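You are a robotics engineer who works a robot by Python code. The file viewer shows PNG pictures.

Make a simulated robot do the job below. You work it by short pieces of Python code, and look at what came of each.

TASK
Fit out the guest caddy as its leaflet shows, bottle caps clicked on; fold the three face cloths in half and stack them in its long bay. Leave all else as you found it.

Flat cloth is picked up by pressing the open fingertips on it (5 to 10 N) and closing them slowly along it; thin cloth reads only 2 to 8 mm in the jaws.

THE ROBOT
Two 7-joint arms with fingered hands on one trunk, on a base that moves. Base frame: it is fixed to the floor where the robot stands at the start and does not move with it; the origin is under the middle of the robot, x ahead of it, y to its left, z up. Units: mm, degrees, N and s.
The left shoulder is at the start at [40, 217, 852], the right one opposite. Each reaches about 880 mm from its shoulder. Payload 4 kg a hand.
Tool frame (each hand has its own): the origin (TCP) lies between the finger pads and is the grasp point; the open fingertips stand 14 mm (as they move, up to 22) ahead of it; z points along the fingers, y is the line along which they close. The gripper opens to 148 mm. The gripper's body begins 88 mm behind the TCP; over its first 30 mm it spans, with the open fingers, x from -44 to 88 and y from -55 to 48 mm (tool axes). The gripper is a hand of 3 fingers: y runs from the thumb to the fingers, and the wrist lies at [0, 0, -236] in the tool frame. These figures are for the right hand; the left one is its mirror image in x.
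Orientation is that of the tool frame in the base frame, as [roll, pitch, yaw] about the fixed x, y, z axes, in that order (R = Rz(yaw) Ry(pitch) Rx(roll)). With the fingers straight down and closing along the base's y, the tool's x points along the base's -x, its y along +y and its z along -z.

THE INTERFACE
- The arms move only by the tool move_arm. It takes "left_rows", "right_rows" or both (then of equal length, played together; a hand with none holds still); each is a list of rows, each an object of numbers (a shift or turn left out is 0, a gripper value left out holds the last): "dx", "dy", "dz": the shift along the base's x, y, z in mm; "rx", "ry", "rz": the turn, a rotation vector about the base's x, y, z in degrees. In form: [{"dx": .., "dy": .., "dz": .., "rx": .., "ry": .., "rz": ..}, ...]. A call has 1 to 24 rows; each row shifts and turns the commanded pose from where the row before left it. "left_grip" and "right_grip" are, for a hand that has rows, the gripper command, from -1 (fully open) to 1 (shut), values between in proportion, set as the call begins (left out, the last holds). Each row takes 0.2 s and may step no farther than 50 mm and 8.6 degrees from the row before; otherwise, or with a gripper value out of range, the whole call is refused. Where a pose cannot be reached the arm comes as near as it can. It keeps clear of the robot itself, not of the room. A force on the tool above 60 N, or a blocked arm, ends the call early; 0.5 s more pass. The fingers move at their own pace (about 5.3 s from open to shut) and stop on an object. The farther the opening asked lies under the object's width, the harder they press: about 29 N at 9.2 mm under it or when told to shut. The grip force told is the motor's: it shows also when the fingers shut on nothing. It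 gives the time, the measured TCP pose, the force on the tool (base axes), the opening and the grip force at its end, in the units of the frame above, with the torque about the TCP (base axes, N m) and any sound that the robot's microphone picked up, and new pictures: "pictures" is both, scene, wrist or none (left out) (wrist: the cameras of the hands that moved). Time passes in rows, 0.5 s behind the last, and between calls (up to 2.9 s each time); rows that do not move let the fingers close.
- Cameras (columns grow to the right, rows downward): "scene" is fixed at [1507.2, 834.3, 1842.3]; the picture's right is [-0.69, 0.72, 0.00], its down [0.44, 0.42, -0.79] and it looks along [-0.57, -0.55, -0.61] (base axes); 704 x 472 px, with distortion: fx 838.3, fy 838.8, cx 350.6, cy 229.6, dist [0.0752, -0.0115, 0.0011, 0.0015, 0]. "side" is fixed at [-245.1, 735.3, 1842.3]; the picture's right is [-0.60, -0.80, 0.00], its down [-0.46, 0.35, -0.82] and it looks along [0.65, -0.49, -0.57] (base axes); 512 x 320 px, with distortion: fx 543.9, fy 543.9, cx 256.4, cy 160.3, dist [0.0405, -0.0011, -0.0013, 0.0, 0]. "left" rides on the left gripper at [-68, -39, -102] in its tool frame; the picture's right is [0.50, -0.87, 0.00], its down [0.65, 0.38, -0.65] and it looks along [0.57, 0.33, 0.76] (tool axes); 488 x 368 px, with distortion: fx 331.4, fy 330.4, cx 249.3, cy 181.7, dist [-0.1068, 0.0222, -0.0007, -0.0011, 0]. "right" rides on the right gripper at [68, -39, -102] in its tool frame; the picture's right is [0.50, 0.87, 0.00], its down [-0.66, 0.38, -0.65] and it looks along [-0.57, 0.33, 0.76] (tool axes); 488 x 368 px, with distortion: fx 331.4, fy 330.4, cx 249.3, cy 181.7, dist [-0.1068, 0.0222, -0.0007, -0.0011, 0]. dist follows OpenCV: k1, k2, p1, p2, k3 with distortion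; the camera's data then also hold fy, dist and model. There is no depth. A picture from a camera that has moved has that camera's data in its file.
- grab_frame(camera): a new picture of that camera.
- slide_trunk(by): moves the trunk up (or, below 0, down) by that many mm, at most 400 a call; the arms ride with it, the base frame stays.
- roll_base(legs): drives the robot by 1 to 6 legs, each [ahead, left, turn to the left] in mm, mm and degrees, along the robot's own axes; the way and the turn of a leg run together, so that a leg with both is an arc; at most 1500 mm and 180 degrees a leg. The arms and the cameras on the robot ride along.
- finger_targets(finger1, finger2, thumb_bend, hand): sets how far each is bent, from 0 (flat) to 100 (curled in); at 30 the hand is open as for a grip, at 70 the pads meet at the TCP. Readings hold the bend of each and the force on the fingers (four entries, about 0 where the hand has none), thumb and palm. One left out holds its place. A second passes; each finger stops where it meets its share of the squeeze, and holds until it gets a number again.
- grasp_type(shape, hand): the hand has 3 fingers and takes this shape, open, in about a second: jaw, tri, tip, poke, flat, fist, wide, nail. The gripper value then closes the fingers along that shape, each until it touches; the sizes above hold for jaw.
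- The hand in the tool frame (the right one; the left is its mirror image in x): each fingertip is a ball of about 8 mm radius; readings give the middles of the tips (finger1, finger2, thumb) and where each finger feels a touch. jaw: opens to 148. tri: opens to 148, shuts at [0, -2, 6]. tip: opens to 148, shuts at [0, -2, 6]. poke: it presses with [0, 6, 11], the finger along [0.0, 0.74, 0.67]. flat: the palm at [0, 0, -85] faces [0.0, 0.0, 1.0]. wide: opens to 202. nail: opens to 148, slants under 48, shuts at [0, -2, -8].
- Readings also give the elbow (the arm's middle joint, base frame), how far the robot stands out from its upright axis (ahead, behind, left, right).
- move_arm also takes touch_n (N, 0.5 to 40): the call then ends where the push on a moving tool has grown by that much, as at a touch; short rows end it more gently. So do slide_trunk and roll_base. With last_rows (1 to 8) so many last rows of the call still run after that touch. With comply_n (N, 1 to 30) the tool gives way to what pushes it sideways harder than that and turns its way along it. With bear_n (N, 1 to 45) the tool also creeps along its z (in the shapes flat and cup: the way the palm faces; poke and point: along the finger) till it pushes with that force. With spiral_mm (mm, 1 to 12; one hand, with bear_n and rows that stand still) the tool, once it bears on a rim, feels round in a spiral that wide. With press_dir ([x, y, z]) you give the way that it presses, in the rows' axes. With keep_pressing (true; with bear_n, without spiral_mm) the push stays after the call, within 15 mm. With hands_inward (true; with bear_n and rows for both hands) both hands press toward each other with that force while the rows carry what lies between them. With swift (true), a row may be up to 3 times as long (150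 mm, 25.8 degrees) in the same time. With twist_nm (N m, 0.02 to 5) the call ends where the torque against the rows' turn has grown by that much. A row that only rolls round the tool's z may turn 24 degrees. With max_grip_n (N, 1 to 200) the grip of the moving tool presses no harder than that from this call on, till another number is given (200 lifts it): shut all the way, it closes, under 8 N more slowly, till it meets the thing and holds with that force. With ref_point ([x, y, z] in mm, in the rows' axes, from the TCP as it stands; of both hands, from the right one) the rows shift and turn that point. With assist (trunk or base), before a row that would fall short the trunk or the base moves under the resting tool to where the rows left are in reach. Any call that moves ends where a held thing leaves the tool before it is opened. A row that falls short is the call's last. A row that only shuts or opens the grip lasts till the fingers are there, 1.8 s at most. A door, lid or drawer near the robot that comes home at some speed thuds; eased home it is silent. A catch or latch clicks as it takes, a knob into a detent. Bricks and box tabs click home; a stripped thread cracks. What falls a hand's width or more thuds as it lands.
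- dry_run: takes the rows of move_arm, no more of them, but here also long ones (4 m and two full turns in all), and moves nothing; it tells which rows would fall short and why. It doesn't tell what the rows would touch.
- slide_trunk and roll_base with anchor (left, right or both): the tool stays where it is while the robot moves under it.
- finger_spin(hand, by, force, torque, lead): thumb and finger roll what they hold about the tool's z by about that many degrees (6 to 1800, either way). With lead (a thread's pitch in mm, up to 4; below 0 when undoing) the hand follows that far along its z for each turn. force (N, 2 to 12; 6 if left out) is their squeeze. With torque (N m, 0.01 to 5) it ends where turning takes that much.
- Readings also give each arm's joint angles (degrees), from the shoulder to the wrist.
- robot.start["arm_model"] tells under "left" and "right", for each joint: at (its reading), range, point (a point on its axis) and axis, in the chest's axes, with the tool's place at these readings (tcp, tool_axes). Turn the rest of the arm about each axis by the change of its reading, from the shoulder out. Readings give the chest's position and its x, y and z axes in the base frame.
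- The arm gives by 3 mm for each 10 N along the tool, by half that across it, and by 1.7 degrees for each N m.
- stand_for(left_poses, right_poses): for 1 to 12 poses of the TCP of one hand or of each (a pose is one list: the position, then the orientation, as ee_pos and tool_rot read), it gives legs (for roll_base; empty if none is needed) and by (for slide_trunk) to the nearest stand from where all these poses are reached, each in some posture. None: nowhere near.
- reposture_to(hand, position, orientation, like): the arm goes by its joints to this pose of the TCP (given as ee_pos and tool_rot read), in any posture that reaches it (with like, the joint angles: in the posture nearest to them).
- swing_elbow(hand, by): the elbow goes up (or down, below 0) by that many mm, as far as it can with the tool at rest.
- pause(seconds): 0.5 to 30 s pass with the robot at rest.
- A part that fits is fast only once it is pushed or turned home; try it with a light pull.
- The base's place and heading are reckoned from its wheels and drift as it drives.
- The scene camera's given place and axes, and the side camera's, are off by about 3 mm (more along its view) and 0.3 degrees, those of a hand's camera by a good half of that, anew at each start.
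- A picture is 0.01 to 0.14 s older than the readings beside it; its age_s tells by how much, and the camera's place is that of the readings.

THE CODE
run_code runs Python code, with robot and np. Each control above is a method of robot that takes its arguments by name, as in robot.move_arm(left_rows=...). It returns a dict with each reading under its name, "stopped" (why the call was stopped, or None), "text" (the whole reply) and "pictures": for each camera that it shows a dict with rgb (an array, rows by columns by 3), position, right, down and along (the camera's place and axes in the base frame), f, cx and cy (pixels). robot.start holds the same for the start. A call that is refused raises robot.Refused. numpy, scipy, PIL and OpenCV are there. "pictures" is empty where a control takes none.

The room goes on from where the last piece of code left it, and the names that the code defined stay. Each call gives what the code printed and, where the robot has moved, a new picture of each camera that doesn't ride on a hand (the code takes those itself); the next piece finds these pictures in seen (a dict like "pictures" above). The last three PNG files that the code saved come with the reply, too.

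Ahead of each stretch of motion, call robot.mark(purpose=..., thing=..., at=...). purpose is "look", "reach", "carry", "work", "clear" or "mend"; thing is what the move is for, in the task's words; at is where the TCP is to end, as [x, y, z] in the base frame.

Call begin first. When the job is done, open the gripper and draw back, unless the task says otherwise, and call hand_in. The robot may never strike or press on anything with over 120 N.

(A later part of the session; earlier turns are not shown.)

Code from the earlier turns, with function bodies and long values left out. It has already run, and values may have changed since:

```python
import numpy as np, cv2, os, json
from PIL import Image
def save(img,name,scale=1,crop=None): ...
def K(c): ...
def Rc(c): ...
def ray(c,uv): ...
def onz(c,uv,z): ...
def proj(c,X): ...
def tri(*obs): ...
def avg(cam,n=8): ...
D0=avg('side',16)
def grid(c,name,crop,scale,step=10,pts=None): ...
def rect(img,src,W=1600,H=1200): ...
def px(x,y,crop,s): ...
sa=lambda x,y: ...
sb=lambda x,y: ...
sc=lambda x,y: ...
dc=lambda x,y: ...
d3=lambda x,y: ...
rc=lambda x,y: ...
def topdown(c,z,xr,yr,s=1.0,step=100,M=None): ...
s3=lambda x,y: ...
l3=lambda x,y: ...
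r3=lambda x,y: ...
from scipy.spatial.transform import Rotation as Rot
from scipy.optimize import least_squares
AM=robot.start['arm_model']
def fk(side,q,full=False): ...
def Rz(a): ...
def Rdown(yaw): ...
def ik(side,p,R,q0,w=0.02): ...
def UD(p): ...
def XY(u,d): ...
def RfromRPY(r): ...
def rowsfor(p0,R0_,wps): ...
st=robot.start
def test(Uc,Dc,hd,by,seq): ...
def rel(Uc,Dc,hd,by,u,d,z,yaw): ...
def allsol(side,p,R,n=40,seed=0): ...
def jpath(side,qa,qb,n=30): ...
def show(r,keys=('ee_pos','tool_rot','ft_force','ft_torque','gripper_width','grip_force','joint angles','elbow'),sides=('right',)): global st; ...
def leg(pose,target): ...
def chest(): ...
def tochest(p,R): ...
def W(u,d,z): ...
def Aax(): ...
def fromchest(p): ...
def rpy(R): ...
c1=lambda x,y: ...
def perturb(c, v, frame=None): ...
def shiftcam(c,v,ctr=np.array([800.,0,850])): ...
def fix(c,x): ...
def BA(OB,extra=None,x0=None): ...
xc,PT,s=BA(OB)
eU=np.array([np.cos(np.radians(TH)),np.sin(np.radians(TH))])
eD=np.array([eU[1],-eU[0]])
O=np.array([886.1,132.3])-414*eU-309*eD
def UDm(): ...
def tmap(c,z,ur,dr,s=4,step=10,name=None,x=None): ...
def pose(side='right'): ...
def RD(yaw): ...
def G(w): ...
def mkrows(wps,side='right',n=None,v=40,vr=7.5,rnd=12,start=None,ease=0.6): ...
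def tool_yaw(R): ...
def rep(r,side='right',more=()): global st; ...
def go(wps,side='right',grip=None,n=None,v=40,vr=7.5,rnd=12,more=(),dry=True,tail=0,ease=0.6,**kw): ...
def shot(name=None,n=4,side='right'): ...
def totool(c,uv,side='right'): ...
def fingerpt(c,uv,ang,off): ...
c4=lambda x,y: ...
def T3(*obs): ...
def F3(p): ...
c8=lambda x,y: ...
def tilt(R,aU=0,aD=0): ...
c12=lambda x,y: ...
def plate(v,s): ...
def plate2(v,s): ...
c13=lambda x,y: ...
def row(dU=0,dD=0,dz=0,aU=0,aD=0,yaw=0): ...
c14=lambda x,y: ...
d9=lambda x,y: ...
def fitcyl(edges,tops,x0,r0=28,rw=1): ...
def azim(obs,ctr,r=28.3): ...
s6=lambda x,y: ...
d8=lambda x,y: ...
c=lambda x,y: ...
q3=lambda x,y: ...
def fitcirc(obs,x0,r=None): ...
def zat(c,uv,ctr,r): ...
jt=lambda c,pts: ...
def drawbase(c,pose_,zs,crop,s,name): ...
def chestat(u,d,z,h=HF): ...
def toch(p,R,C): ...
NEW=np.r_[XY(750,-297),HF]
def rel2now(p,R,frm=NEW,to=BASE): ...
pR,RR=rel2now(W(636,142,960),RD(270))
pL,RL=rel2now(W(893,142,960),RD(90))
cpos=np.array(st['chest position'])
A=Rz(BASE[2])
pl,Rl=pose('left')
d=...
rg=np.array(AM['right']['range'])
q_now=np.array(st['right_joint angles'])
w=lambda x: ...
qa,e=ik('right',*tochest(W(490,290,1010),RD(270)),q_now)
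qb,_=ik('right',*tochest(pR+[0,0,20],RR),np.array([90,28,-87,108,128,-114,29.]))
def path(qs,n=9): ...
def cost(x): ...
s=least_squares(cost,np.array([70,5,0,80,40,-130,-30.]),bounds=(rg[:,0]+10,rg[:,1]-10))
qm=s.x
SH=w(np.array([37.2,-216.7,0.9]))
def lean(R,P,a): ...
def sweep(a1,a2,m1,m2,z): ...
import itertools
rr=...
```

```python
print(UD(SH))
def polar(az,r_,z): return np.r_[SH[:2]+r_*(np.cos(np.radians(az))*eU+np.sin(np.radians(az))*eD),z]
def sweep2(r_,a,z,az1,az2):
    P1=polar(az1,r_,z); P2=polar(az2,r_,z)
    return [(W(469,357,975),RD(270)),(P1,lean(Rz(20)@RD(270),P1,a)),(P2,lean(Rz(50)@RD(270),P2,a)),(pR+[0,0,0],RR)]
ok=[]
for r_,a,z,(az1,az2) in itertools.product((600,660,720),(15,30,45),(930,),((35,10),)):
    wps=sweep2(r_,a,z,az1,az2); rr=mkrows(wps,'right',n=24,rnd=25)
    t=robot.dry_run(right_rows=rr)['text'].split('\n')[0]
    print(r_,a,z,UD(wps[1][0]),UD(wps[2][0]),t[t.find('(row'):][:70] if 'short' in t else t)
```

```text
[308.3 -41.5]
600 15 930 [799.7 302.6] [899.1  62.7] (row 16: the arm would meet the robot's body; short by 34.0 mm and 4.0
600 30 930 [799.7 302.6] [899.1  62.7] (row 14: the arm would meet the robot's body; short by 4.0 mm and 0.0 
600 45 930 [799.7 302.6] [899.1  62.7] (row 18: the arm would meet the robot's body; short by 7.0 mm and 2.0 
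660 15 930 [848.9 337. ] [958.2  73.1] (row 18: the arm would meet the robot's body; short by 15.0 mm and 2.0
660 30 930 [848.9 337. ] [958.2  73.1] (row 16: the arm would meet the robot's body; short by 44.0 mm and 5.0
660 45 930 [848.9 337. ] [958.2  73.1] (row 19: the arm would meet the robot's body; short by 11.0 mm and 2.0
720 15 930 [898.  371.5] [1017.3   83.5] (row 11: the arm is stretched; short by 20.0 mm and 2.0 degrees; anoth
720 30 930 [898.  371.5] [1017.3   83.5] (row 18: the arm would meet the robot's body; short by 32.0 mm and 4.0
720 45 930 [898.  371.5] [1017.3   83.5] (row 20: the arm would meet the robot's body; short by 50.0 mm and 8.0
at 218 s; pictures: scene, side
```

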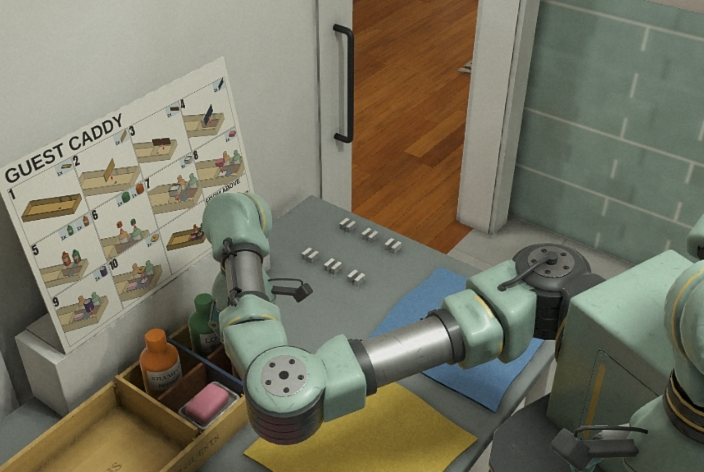

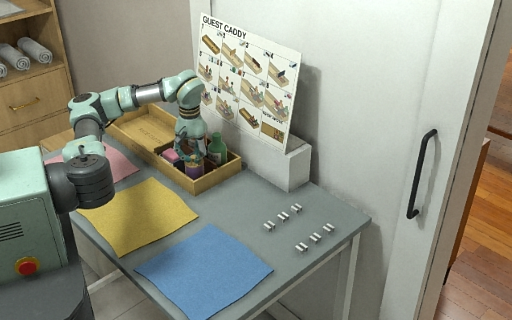

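```python
def pe(q):
    p_,R_,pts=fk('right',q,True); return w(p_),A@R_,w(pts[3]),w(pts[5])
Pstart,Rstart=W(469,357,985),RD(270)
def cost2(x,q3m):
    qa_,qm_=x[:7],x[7:]; res=[]
    Ps=[pe(qa_+(qm_-qa_)*t) for t in np.linspace(0,1,9)]
    for (P,R_,el,wr),(P2,R2,_,_) in zip(Ps,Ps[1:]):
        res+=list((P2-P)*1.0)+list(np.degrees(Rot.from_matrix(R2@R_.T).as_rotvec())*2.0)
    for P,R_,el,wr in Ps: res+=[max(0,985-P[2])*2,max(0,950-el[2])*2,max(0,(P[:2]-O)@eD-340)*2]
    res+=list((Ps[0][0]-Pstart)*0.4)+list(np.degrees(Rot.from_matrix(Ps[0][1]@Rstart.T).as_rotvec())*0.8)
    res+=list((Ps[-1][0]-pR)*0.3)+list(np.degrees(Rot.from_matrix(Ps[-1][1]@RR.T).as_rotvec())*0.6)
    res+=[(qa_[2]-70)*5,(qm_[2]-q3m)*5]
    return np.array(res)
for q3m in (-30,-50,-70):
    s=least_squares(cost2,np.r_[qa,[70,5,q3m,80,60,-120,0.]],bounds=(np.r_[rg[:,0]+8,rg[:,0]+8],np.r_[rg[:,1]-8,rg[:,1]-8]),args=(q3m,))
    qa_,qm_=s.x[:7],s.x[7:]; print(q3m,round(s.cost),qa_.round(),qm_.round(),jpath('right',qa_,qm_))
    for t in np.linspace(0,1,5):
        P,R_,el,wr=pe(qa_+(qm_-qa_)*t); print('   tcp',UD(P),round(P[2]),'zax',np.r_[R_[:2,2]@eU,R_[:2,2]@eD,R_[2,2]].round(2),'yaw',round(tool_yaw(R_)),'elbow',UD(el),round(el[2]))
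```

```text
-30 12624 [  79.  -14.   68.   57.  -87. -127.  -36.] [  57.   -3.  -25.   48.  -10. -156.  -23.] (57, 0)
   tcp [641.9 324.7] 984 zax [-0.8   0.34 -0.5 ] yaw -92 elbow [664.5  23. ] 1064
   tcp [673.6 333.2] 1018 zax [-0.75  0.49 -0.45] yaw -101 elbow [658.   31.9] 1040
   tcp [716.7 321.8] 1034 zax [-0.67  0.66 -0.34] yaw -103 elbow [649.5  36.5] 1013
   tcp [761.8 293.4] 1024 zax [-0.57  0.8  -0.18] yaw -104 elbow [637.9  37.9] 982
   tcp [797.3 255.2] 984 zax [-0.43  0.9   0.  ] yaw -116 elbow [621.4  37.8] 948
-50 10521 [  96.   13.   70.   10.  -23. -156.    2.] [  95.   14.  -50.   10.  118. -156.    2.] (27, 0)
   tcp [724.7 344. ] 983 zax [-0.4  -0.01 -0.92] yaw -71 elbow [596. 181.] 1166
   tcp [754.1 334.9] 994 zax [-0.29 -0.01 -0.96] yaw -68 elbow [599.1 174. ] 1179
   tcp [781.8 315.4] 1000 zax [-0.22 -0.01 -0.98] yaw -62 elbow [605.8 162.9] 1185
   tcp [801.4 287.2] 996 zax [-0.19 -0.05 -0.98] yaw -56 elbow [614.  150.8] 1183
   tcp [809.1 255.4] 983 zax [-0.21 -0.12 -0.97] yaw -50 elbow [621.5 141.3] 1174
-70 10572 [  96.   13.   70.   10.  -23. -156.    2.] [  96.   15.  -70.   10.  140. -156.    3.] (35, 0)
   tcp [724.9 343.6] 983 zax [-0.4  -0.01 -0.92] yaw -71 elbow [596.6 180.2] 1166
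   tcp [757.  335.5] 998 zax [-0.28 -0.   -0.96] yaw -68 elbow [598.9 173.4] 1182
   tcp [785.6 314. ] 1005 zax [-0.2  -0.01 -0.98] yaw -62 elbow [605.6 161.8] 1189
   tcp [801.8 283. ] 999 zax [-0.19 -0.07 -0.98] yaw -55 elbow [613.7 150.7] 1185
   tcp [802.4 251. ] 983 zax [-0.22 -0.17 -0.96] yaw -51 elbow [619.5 145.2] 1172
at 218 s; pictures: none, as the robot has not moved
```

```python
def cost3(x,q3m):
    qa_,qm_=x[:7],x[7:]; res=[]
    Ps=[pe(qa_+(qm_-qa_)*t) for t in np.linspace(0,1,9)]
    for (P,R_,el,wr),(P2,R2,_,_) in zip(Ps,Ps[1:]):
        res+=list((P2-P)*1.0)+list(np.degrees(Rot.from_matrix(R2@R_.T).as_rotvec())*2.0)
    for P,R_,el,wr in Ps: res+=[max(0,990-P[2])*2,max(0,980-el[2])*2,max(0,(P[:2]-O)@eD-340)*2]
    res+=list((Ps[0][0]-Pstart)*0.4)+list(np.degrees(Rot.from_matrix(Ps[0][1]@Rstart.T).as_rotvec())*2)
    res+=list((Ps[-1][0]-pR)*0.4)+list(np.degrees(Rot.from_matrix(Ps[-1][1]@RR.T).as_rotvec())*1)
    res+=[(qa_[2]-80)*5,(qm_[2]-q3m)*5]
    return np.array(res)
lo=rg[:,0]+12; lo[3]=38
s=least_squares(cost3,np.array([96,5,75,45,-23,-140,-20, 90,20,-70,45,120,-130,3.]),bounds=(np.r_[lo,lo],np.r_[rg[:,1]-12,rg[:,1]-12]),args=(-70,))
qa_,qm_=s.x[:7],s.x[7:]; print(round(s.cost),qa_.round(),qm_.round(),jpath('right',qa_,qm_))
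for t in np.linspace(0,1,7):
    P,R_,el,wr=pe(qa_+(qm_-qa_)*t); print('   tcp',UD(P),round(P[2]),'zax',np.r_[R_[:2,2]@eU,R_[:2,2]@eD,R_[2,2]].round(2),'yaw',round(tool_yaw(R_)),'elbow',UD(el),round(el[2]))
Pa,Ra,_,_=pe(qa_); Pm,Rm_,_,_=pe(qm_)
rr=mkrows([(W(469.4,357.5,985),RD(270)),(Pa,Ra)],'right',n=24,rnd=15)
rl=mkrows([((pl+pL)/2+[0,0,10],Rz(90)@Rl),(pL,RL)],'left',n=24,ease=0.45)
print(max(np.linalg.norm([r_['rx'],r_['ry'],r_['rz']]) for r_ in rl))
print(robot.dry_run(right_rows=rr,left_rows=rl)['text'])
```

```text
22588 [  94.    1.   74.   38.  -27. -152.   -3.] [  91.   24.  -64.   38.  152. -152.   12.] (149, 0)
   tcp [749.2 311.4] 989 zax [-0.24 -0.08 -0.97] yaw -84 elbow [637.9 114.6] 1158
   tcp [791.6 339.5] 1037 zax [ 0.01  0.03 -1.  ] yaw -83 elbow [628.3 131.7] 1165
   tcp [832.8 340. ] 1081 zax [ 0.19  0.1  -0.98] yaw -75 elbow [620.1 145.2] 1168
   tcp [865.1 312.7] 1101 zax [ 0.28  0.09 -0.96] yaw -63 elbow [613.  156.7] 1168
   tcp [878.8 269.5] 1084 zax [ 0.25 -0.   -0.97] yaw -52 elbow [606.2 167.8] 1163
   tcp [865.4 225.5] 1040 zax [ 0.11 -0.14 -0.98] yaw -44 elbow [598.4 180.1] 1154
   tcp [825.5 190.6] 988 zax [-0.1  -0.32 -0.94] yaw -42 elbow [588.  194.5] 1141
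7.903508718581296
every row is in reach
left fingertips at the last pose, as now bent (base frame): [[1119.0, 704.0, 955.0], [1257.0, 673.0, 955.0], [1215.0, 809.0, 955.0]]
right fingertips at the last pose, as now bent (base frame): [[1223.0, 189.0, 982.0], [1230.0, 162.0, 979.0], [1205.0, 171.0, 986.0]]
at 218 s; pictures: scene, side
```

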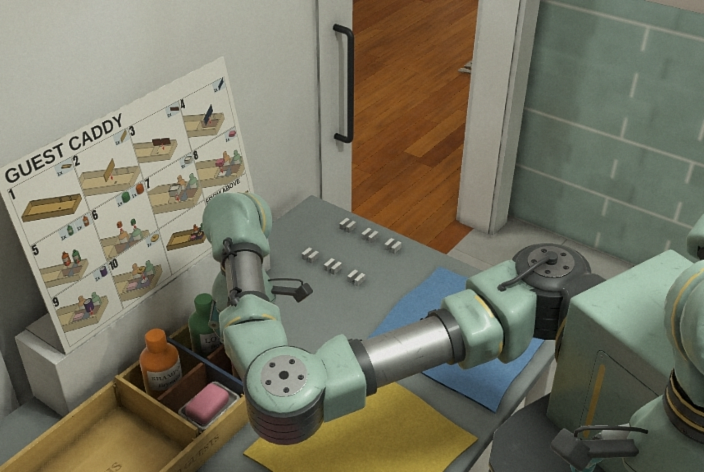

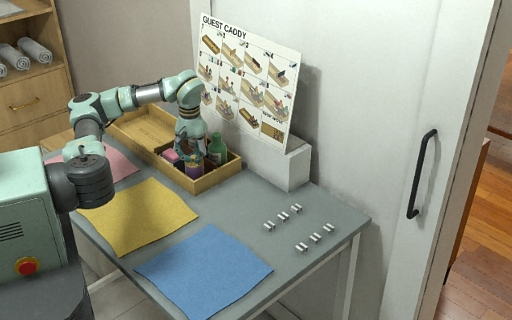

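```python
def both(wl,wr,n=None,gl=None,gr=None,rnd=12,ease=0.6,v=40,tail=0,head=0,more=(),dry=True,**kw):
    if n is None: n=max(len(mkrows(wl,'left',None,v,rnd=rnd,ease=ease)),len(mkrows(wr,'right',None,v,rnd=rnd,ease=ease)))
    Z=[{'dz':0.}]
    rl=Z*head+mkrows(wl,'left',n,rnd=rnd,ease=ease)+Z*tail; rr=Z*head+mkrows(wr,'right',n,rnd=rnd,ease=ease)+Z*tail
    if dry:
        d=robot.dry_run(left_rows=rl,right_rows=rr)
        if 'would fall short' in d['text']: print('DRY:',d['text']); raise RuntimeError('dry run falls short')
    a=dict(left_rows=rl,right_rows=rr)
    if gl is not None: a['left_grip']=G(gl)
    if gr is not None: a['right_grip']=G(gr)
    return rep(robot.move_arm(**a,**kw),'both',more)
robot.mark(purpose='clear',thing='jar lid',at=F3(W(469.4,357.5,975)))
r=rep(robot.move_arm(right_rows=[{'dz':0.},{'dz':0.},{'dz':5.},{'dz':18.},{'dz':24.},{'dz':16.}],right_grip=G(60),max_grip_n=200))
C54=shot('c54.png')
robot.mark(purpose='reach',thing='face cloths',at=F3(Pa))
r=both([((pl+pL)/2+[0,0,10],Rz(90)@Rl),(pL,RL)],[(W(560,335,990),RD(272)),(Pa,Ra)],n=24,gl=60,ease=0.45,rnd=20,more=('elbow',))
C55=shot('c55.png')
```

```text
t 222.1 stopped: None
  right UDz [469.2 358. ] 974.1 yaw -90.0 zaxis(U,D) [0.2 0.4] F [0.2, -0.5, 0.2] T [0.08, 0.04, 0.0] w 60.4 gf 0.1 q [91.4, 4.6, 74.0, 107.0, -47.2, -132.0, -84.4]
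   right joints allow a turn about the tool's z of : [270.0, -110.0]
t 228.4 stopped: None
  left UDz [ 800.2 -242.7] 961.2 yaw 159.9 zaxis(U,D) [ 0. -0.] F [-0.9, -0.5, -0.7] T [0.07, -0.15, -0.01] w 58.4 gf 0.1 q [88.4, 34.8, -72.3, 115.1, -133.8, 133.9, 121.3]
     elbow [1178.0, 999.0, 1121.0]
  right UDz [749.5 309.9] 989.2 yaw -84.2 zaxis(U,D) [-13.8  -5.1] F [0.0, 0.0, 0.9] T [-0.02, -0.03, 0.01] w 60.4 gf 0.0 q [101.2, -0.7, 95.2, 39.6, -59.8, -135.6, -15.4]
     elbow [1077.0, 362.0, 1189.0]
   left joints allow a turn about the tool's z of : [310.0, -70.0]
   right joints allow a turn about the tool's z of : [190.0, -180.0]
at 228 s; pictures: scene, side, c54.png, c55.png
```

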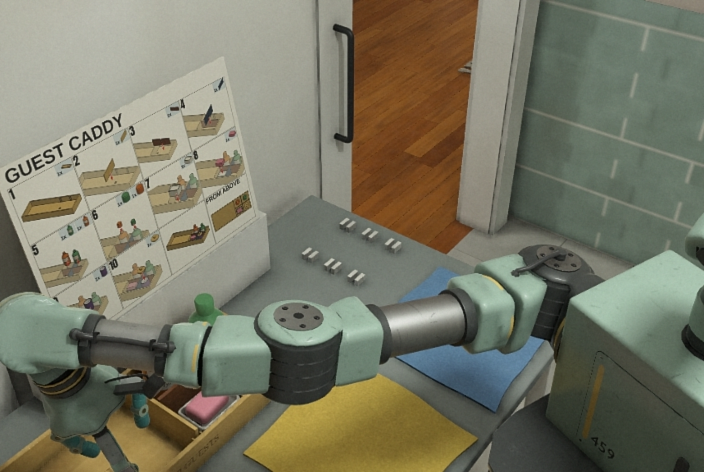

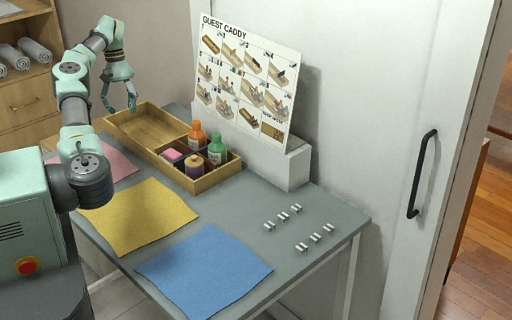

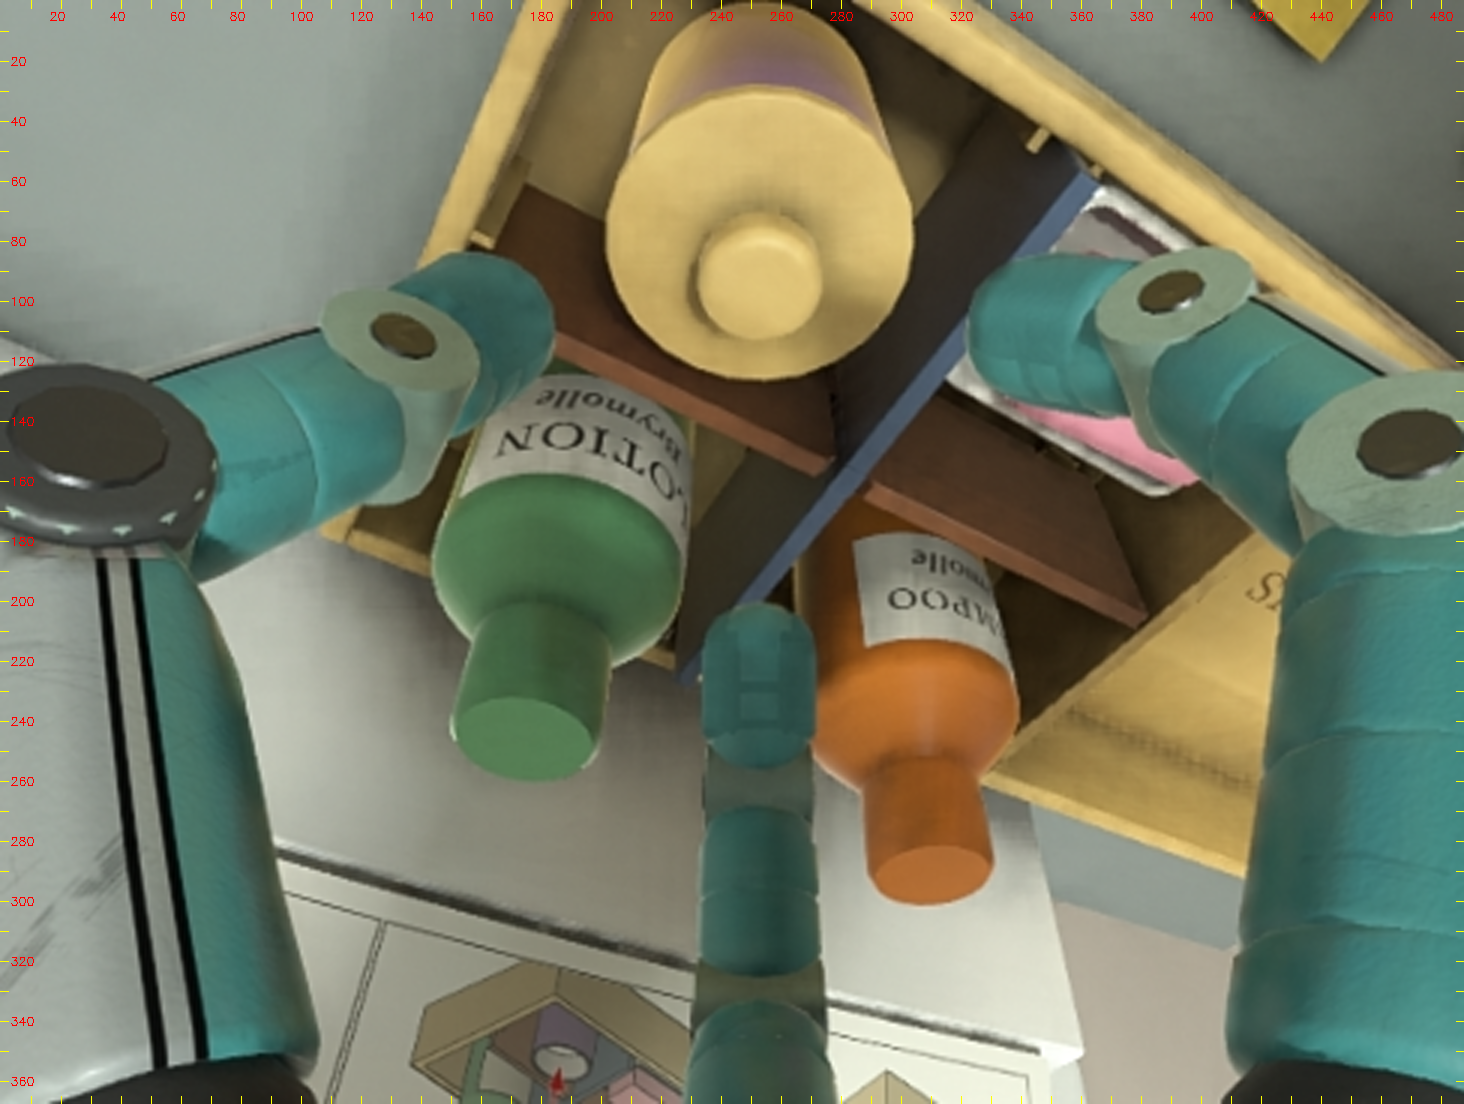

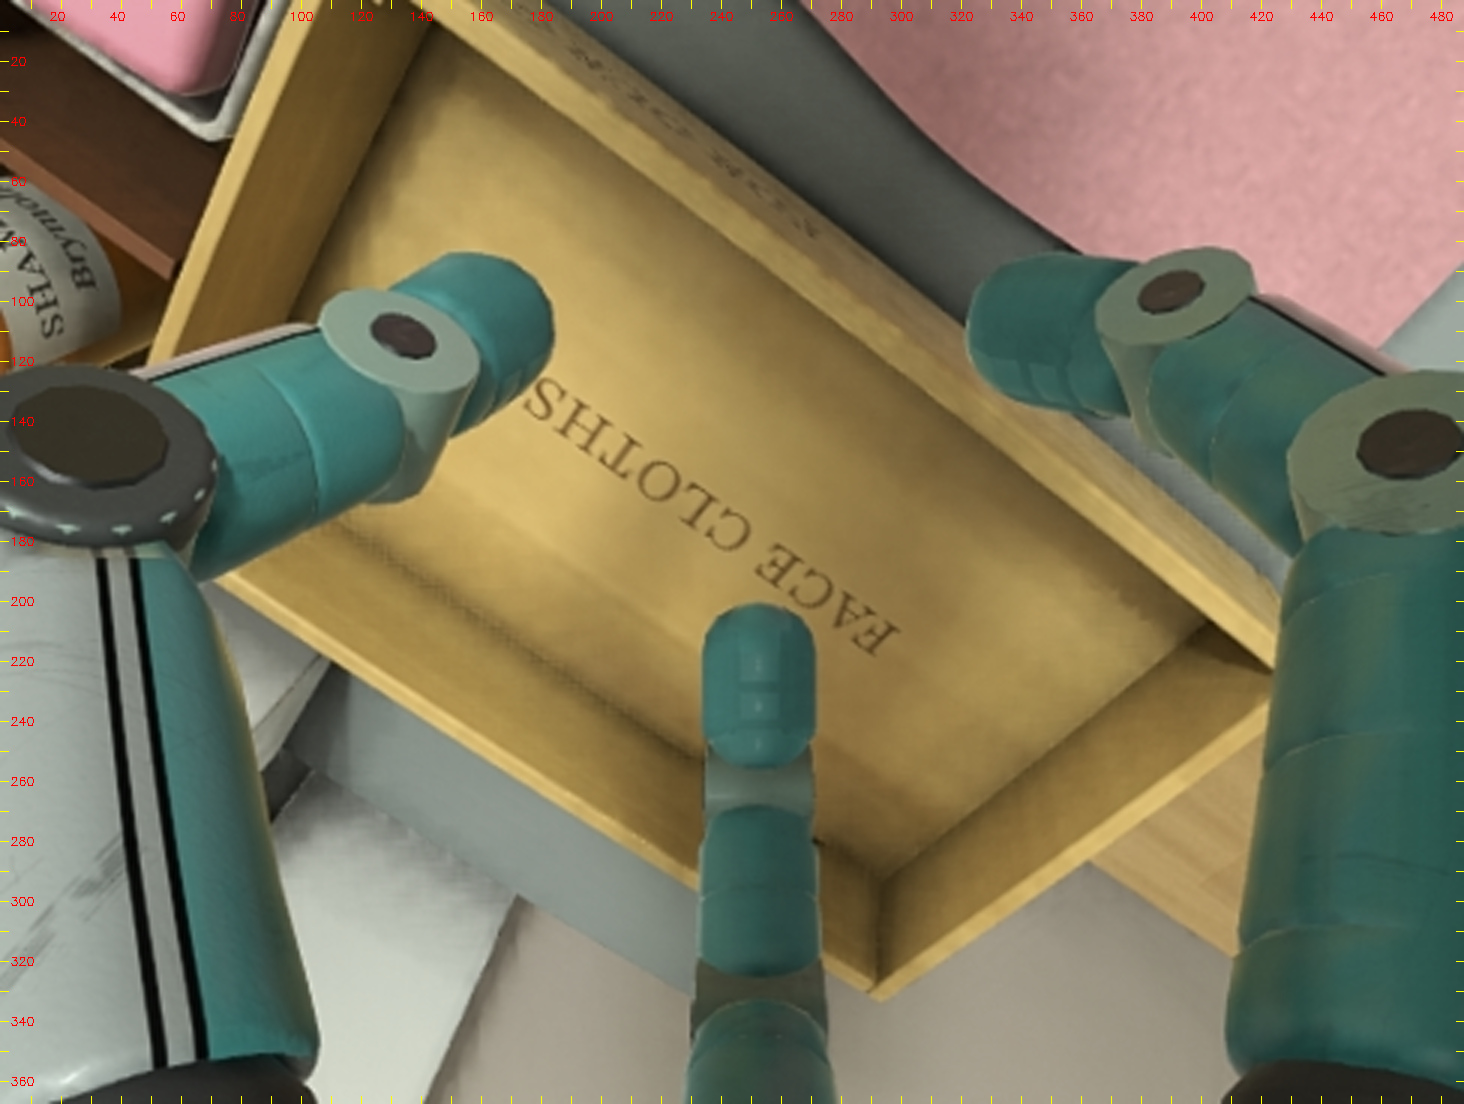

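```python
a=tmap(C55,875,(600,950),(250,520),3,10); b=tmap(C55,824,(600,950),(230,500),3,10)
Image.fromarray(np.vstack([a,b])).save('m1.png')
cpos=np.array(st['chest position']); qa_=np.array(st['right_joint angles'])
def cost4(qm_,q3m):
    res=[]; Ps=[pe(qa_+(qm_-qa_)*t) for t in np.linspace(0,1,9)]
    for (P,R_,el,wr),(P2,R2,_,_) in zip(Ps,Ps[1:]):
        res+=list((P2-P)*1.0)+list(np.degrees(Rot.from_matrix(R2@R_.T).as_rotvec())*2.0)
    for P,R_,el,wr in Ps: res+=[max(0,975-P[2])*2,max(0,980-el[2])*2,max(0,(P[:2]-O)@eD-360)*2]
    res+=list((Ps[-1][0]-pR)*0.3)+list(np.degrees(Rot.from_matrix(Ps[-1][1]@RR.T).as_rotvec())*1)
    res+=[(qm_[2]-q3m)*5]
    return np.array(res)
for q3m in(-45,-60):
  lo=rg[:,0]+14; lo[3]=36
  s=least_squares(cost4,np.array([90,20,q3m,45,120,-130,3.]),bounds=(lo,rg[:,1]-14),args=(q3m,)); qm_=s.x
  print(round(s.cost),qm_.round(),jpath('right',qa_,qm_))
  for t in np.linspace(0,1,7):
    P,R_,el,wr=pe(qa_+(qm_-qa_)*t); print('   tcp',UD(P),round(P[2]),'zax',np.r_[R_[:2,2]@eU,R_[:2,2]@eD,R_[2,2]].round(2),'yaw',round(tool_yaw(R_)),'elbow',UD(el),round(el[2]))
```

```text
12410 [  81.    6.  -39.   36.   64. -150.   -4.] (108, 0)
   tcp [750.3 307.5] 995 zax [-0.23 -0.08 -0.97] yaw -84 elbow [638.1 106.1] 1191
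   tcp [762.8 342.3] 1026 zax [-0.15  0.07 -0.99] yaw -87 elbow [637.3 111.8] 1181
   tcp [785.8 358.1] 1057 zax [-0.09  0.23 -0.97] yaw -84 elbow [638.3 113.6] 1171
   tcp [816.7 353. ] 1074 zax [-0.06  0.37 -0.93] yaw -78 elbow [640.7 112.1] 1157
   tcp [848.7 330.7] 1068 zax [-0.05  0.47 -0.88] yaw -69 elbow [643.8 108.6] 1139
   tcp [871.5 299.5] 1033 zax [-0.09  0.54 -0.84] yaw -59 elbow [646.1 104.3] 1117
   tcp [874.4 269.8] 974 zax [-0.17  0.59 -0.79] yaw -47 elbow [646.2 100.7] 1091
14750 [  82.    5.  -53.   36.   70. -150.    2.] (126, 0)
   tcp [750.3 307.5] 995 zax [-0.23 -0.08 -0.97] yaw -84 elbow [638.1 106.1] 1191
   tcp [763.2 346.3] 1035 zax [-0.15  0.1  -0.98] yaw -88 elbow [637.3 111.1] 1183
   tcp [788.7 361.3] 1073 zax [-0.09  0.29 -0.95] yaw -86 elbow [638.8 111.4] 1174
   tcp [823.6 351.4] 1095 zax [-0.06  0.45 -0.89] yaw -79 elbow [642.1 108.2] 1161
   tcp [858.6 323.4] 1086 zax [-0.06  0.56 -0.82] yaw -71 elbow [646. 103.] 1142
   tcp [880.4 290. ] 1043 zax [-0.1   0.64 -0.76] yaw -62 elbow [648.8  97.9] 1118
   tcp [876.7 264.1] 974 zax [-0.2   0.69 -0.7 ] yaw -51 elbow [648.7  94.5] 1090
at 228 s; pictures: m1.png
```

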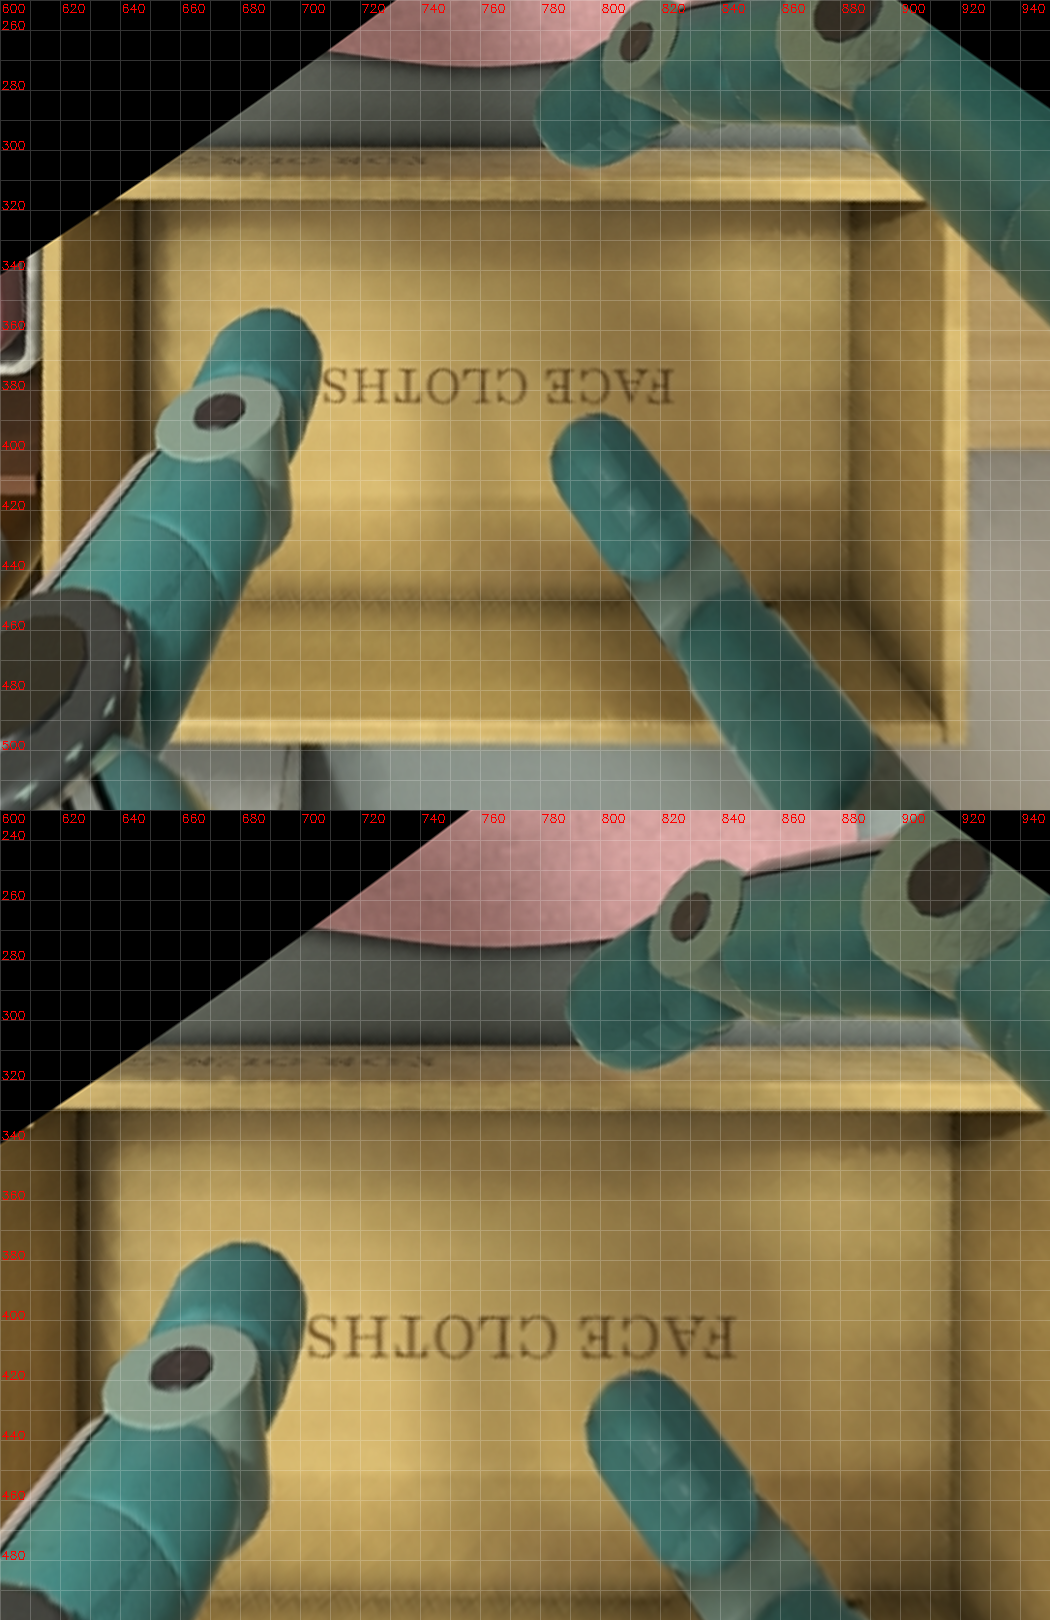

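```python
Pm,Rm_,_,_=pe(qm_)
robot.mark(purpose='reach',thing='face cloths',at=F3(Pm))
r=rep(robot.reposture_to(hand='right',position=F3(Pm),orientation=rpy(Rm_),like=[float(a) for a in qm_]),more=('elbow',))
rr=mkrows([(pR,RR)],'right',n=12)
print(robot.dry_run(right_rows=rr)['text'])
```

```text
t 233.6 stopped: None
  right UDz [878.4 263.4] 973.1 yaw -51.5 zaxis(U,D) [-11.7  39.4] F [2.0, -0.2, -0.2] T [0.0, 0.26, -0.23] w 60.4 gf 0.2 q [81.5, 4.2, -47.9, 35.7, 64.6, -150.7, 0.4]
     elbow [1088.0, 382.0, 1087.0]
every row is in reach
right fingertips at the last pose, as now bent (base frame): [[1113.0, 502.0, 954.0], [1178.0, 488.0, 955.0], [1133.0, 440.0, 955.0]]
at 234 s; pictures: scene, side
```

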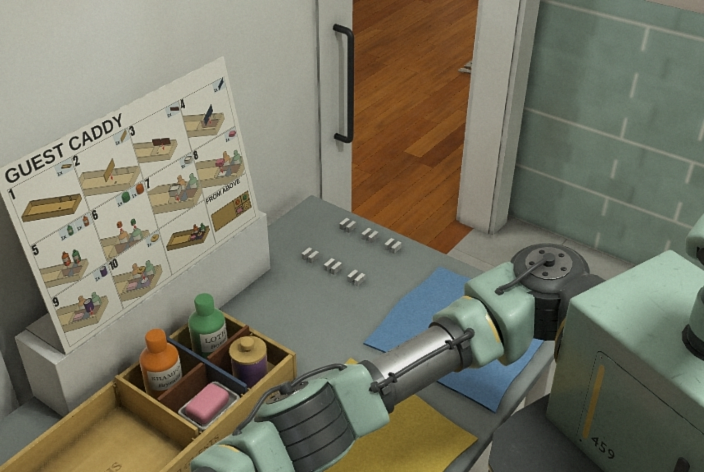

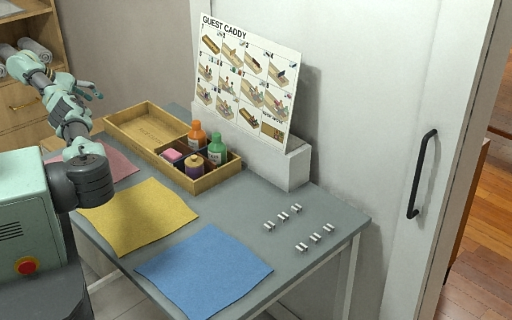

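```python
def onD(c,uv,Dv):
    o,d=ray(fix(c,xc),uv); t=(Dv-(o[:2]-O)@eD)/(d[:2]@eD); P=o+t*d; return UD(P),round(P[2])
for uv in [(78,122),(55,10),(65,65)]: print(uv,[onD(D0,uv,Dv) for Dv in (617,400,200)])
for uv in [(18,165),(0,180),(10,175)]:
    o,d=ray(fix(D0,xc),uv); P=o-d*o[2]/d[2]; print(uv,'floor',UD(P))
grid(D0,'g1.png',(0,0,200,320),4)
L1=shot(None,4,'left'); Image.fromarray(cv2.resize(L1['rgb'],None,fx=2,fy=2)).save('l1.png')
```

```text
(78, 122) [(array([1856.5,  617. ]), 322), (array([1342.2,  400. ]), 636), (array([868.2, 200. ]), 926)]
(55, 10) [(array([1831.2,  617. ]), 942), (array([1322.1,  400. ]), 1128), (array([852.9, 200. ]), 1299)]
(65, 65) [(array([1859.,  617.]), 654), (array([1344.2,  400. ]), 899), (array([869.7, 200. ]), 1126)]
(18, 165) floor [2183.9  351. ]
(0, 180) floor [2113.   217.5]
(10, 175) floor [2120.7  276.8]
at 234 s; pictures: g1.png, l1.png
```

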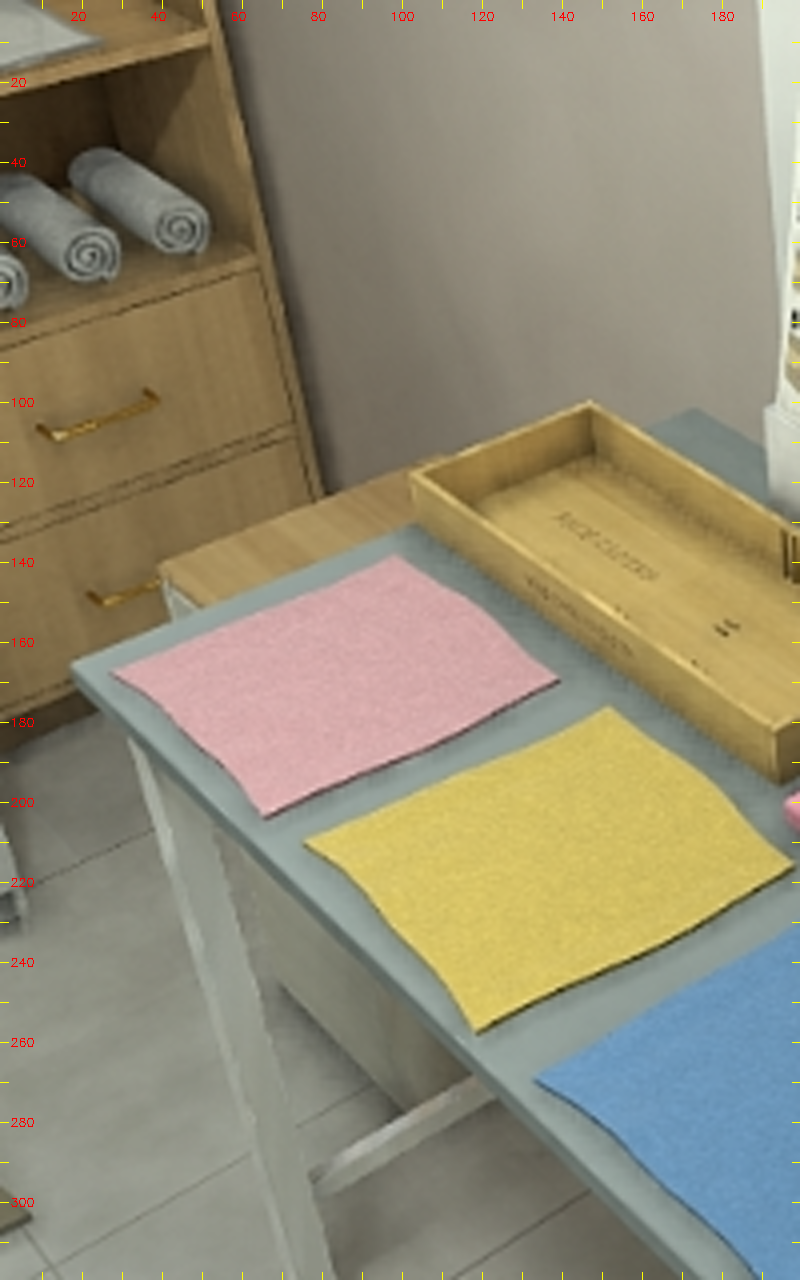

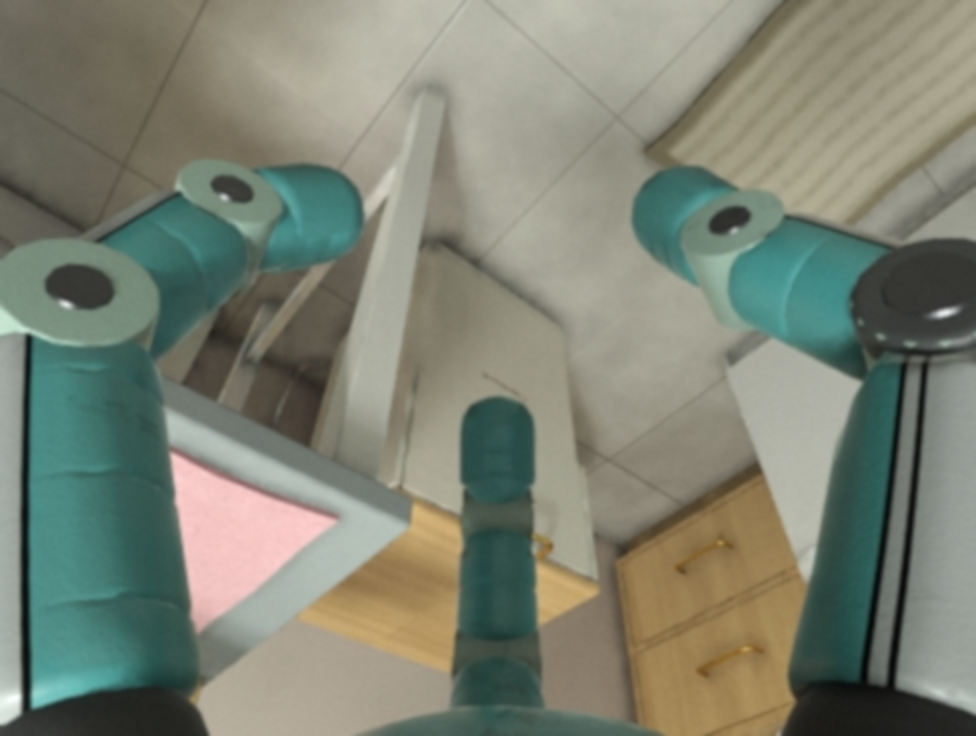

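```python
out={}
for nm,uv in [('white',(364,179)),('mat',(323,76)),('cab',(220,121)),('cab2',(281,163)),('leg',(215,45))]:
    o,d=ray(L1,uv); P=o-d*o[2]/d[2]; out[nm]=UD(P); print(nm,UD(P))
if out['white'][0]>1400:
    robot.mark(purpose='reach',thing='pink face cloth',at=F3(W(636,142,960)))
    r=go([(pR,RR)],n=12,more=('elbow',))
    lg=leg(st['robot x, y, heading'],NEW); print(lg)
    r=rep(robot.roll_base(legs=[lg]),'both',more=('elbow',)); print(st['robot x, y, heading'],UD(st['robot x, y, heading']),st['chest position'])
    C56=shot('c56.png'); L2=shot('l2.png',4,'left')
```

```text
white [1704.8   77.8]
mat [1227.5 -118.1]
cab [1066.8  244.7]
cab2 [1372.8  243.6]
leg [888.1  31.4]
t 237.9 stopped: None
  right UDz [712.8   0.8] 960.0 yaw -20.0 zaxis(U,D) [0.2 0.2] F [-0.2, -0.4, 0.5] T [0.07, -0.04, 0.0] w 60.4 gf 0.0 q [94.7, 31.7, -81.2, 113.3, 140.0, -122.4, 34.5]
     elbow [1013.0, 232.0, 1152.0]
   right joints allow a turn about the tool's z of : [190.0, -230.0]
[215.2, 381.7, -70.0]
t 241.5 stopped: None
  left UDz [891.7 136.8] 961.2 yaw 89.5 zaxis(U,D) [0. 0.] F [0.0, 1.0, -0.1] T [-0.14, 0.0, -0.01] w 58.4 gf 0.0 q [87.5, 34.6, -71.1, 115.0, -135.4, 135.7, 120.0]
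     elbow [1584.0, 473.0, 1117.0]
  right UDz [632.5 135.7] 961.0 yaw -90.4 zaxis(U,D) [-0.1  0.3] F [0.0, -0.2, -0.1] T [0.03, 0.01, 0.01] w 60.4 gf 0.0 q [94.9, 31.8, -81.3, 113.4, 140.1, -122.4, 34.5]
     elbow [806.0, 371.0, 1153.0]
   cut short : leg 1
[1146.8, 779.0, -83.0] [ 757.4 -297.8] [1143.2, 774.5, 1120.0]
at 241 s; pictures: scene, side, c56.png, l2.png
```

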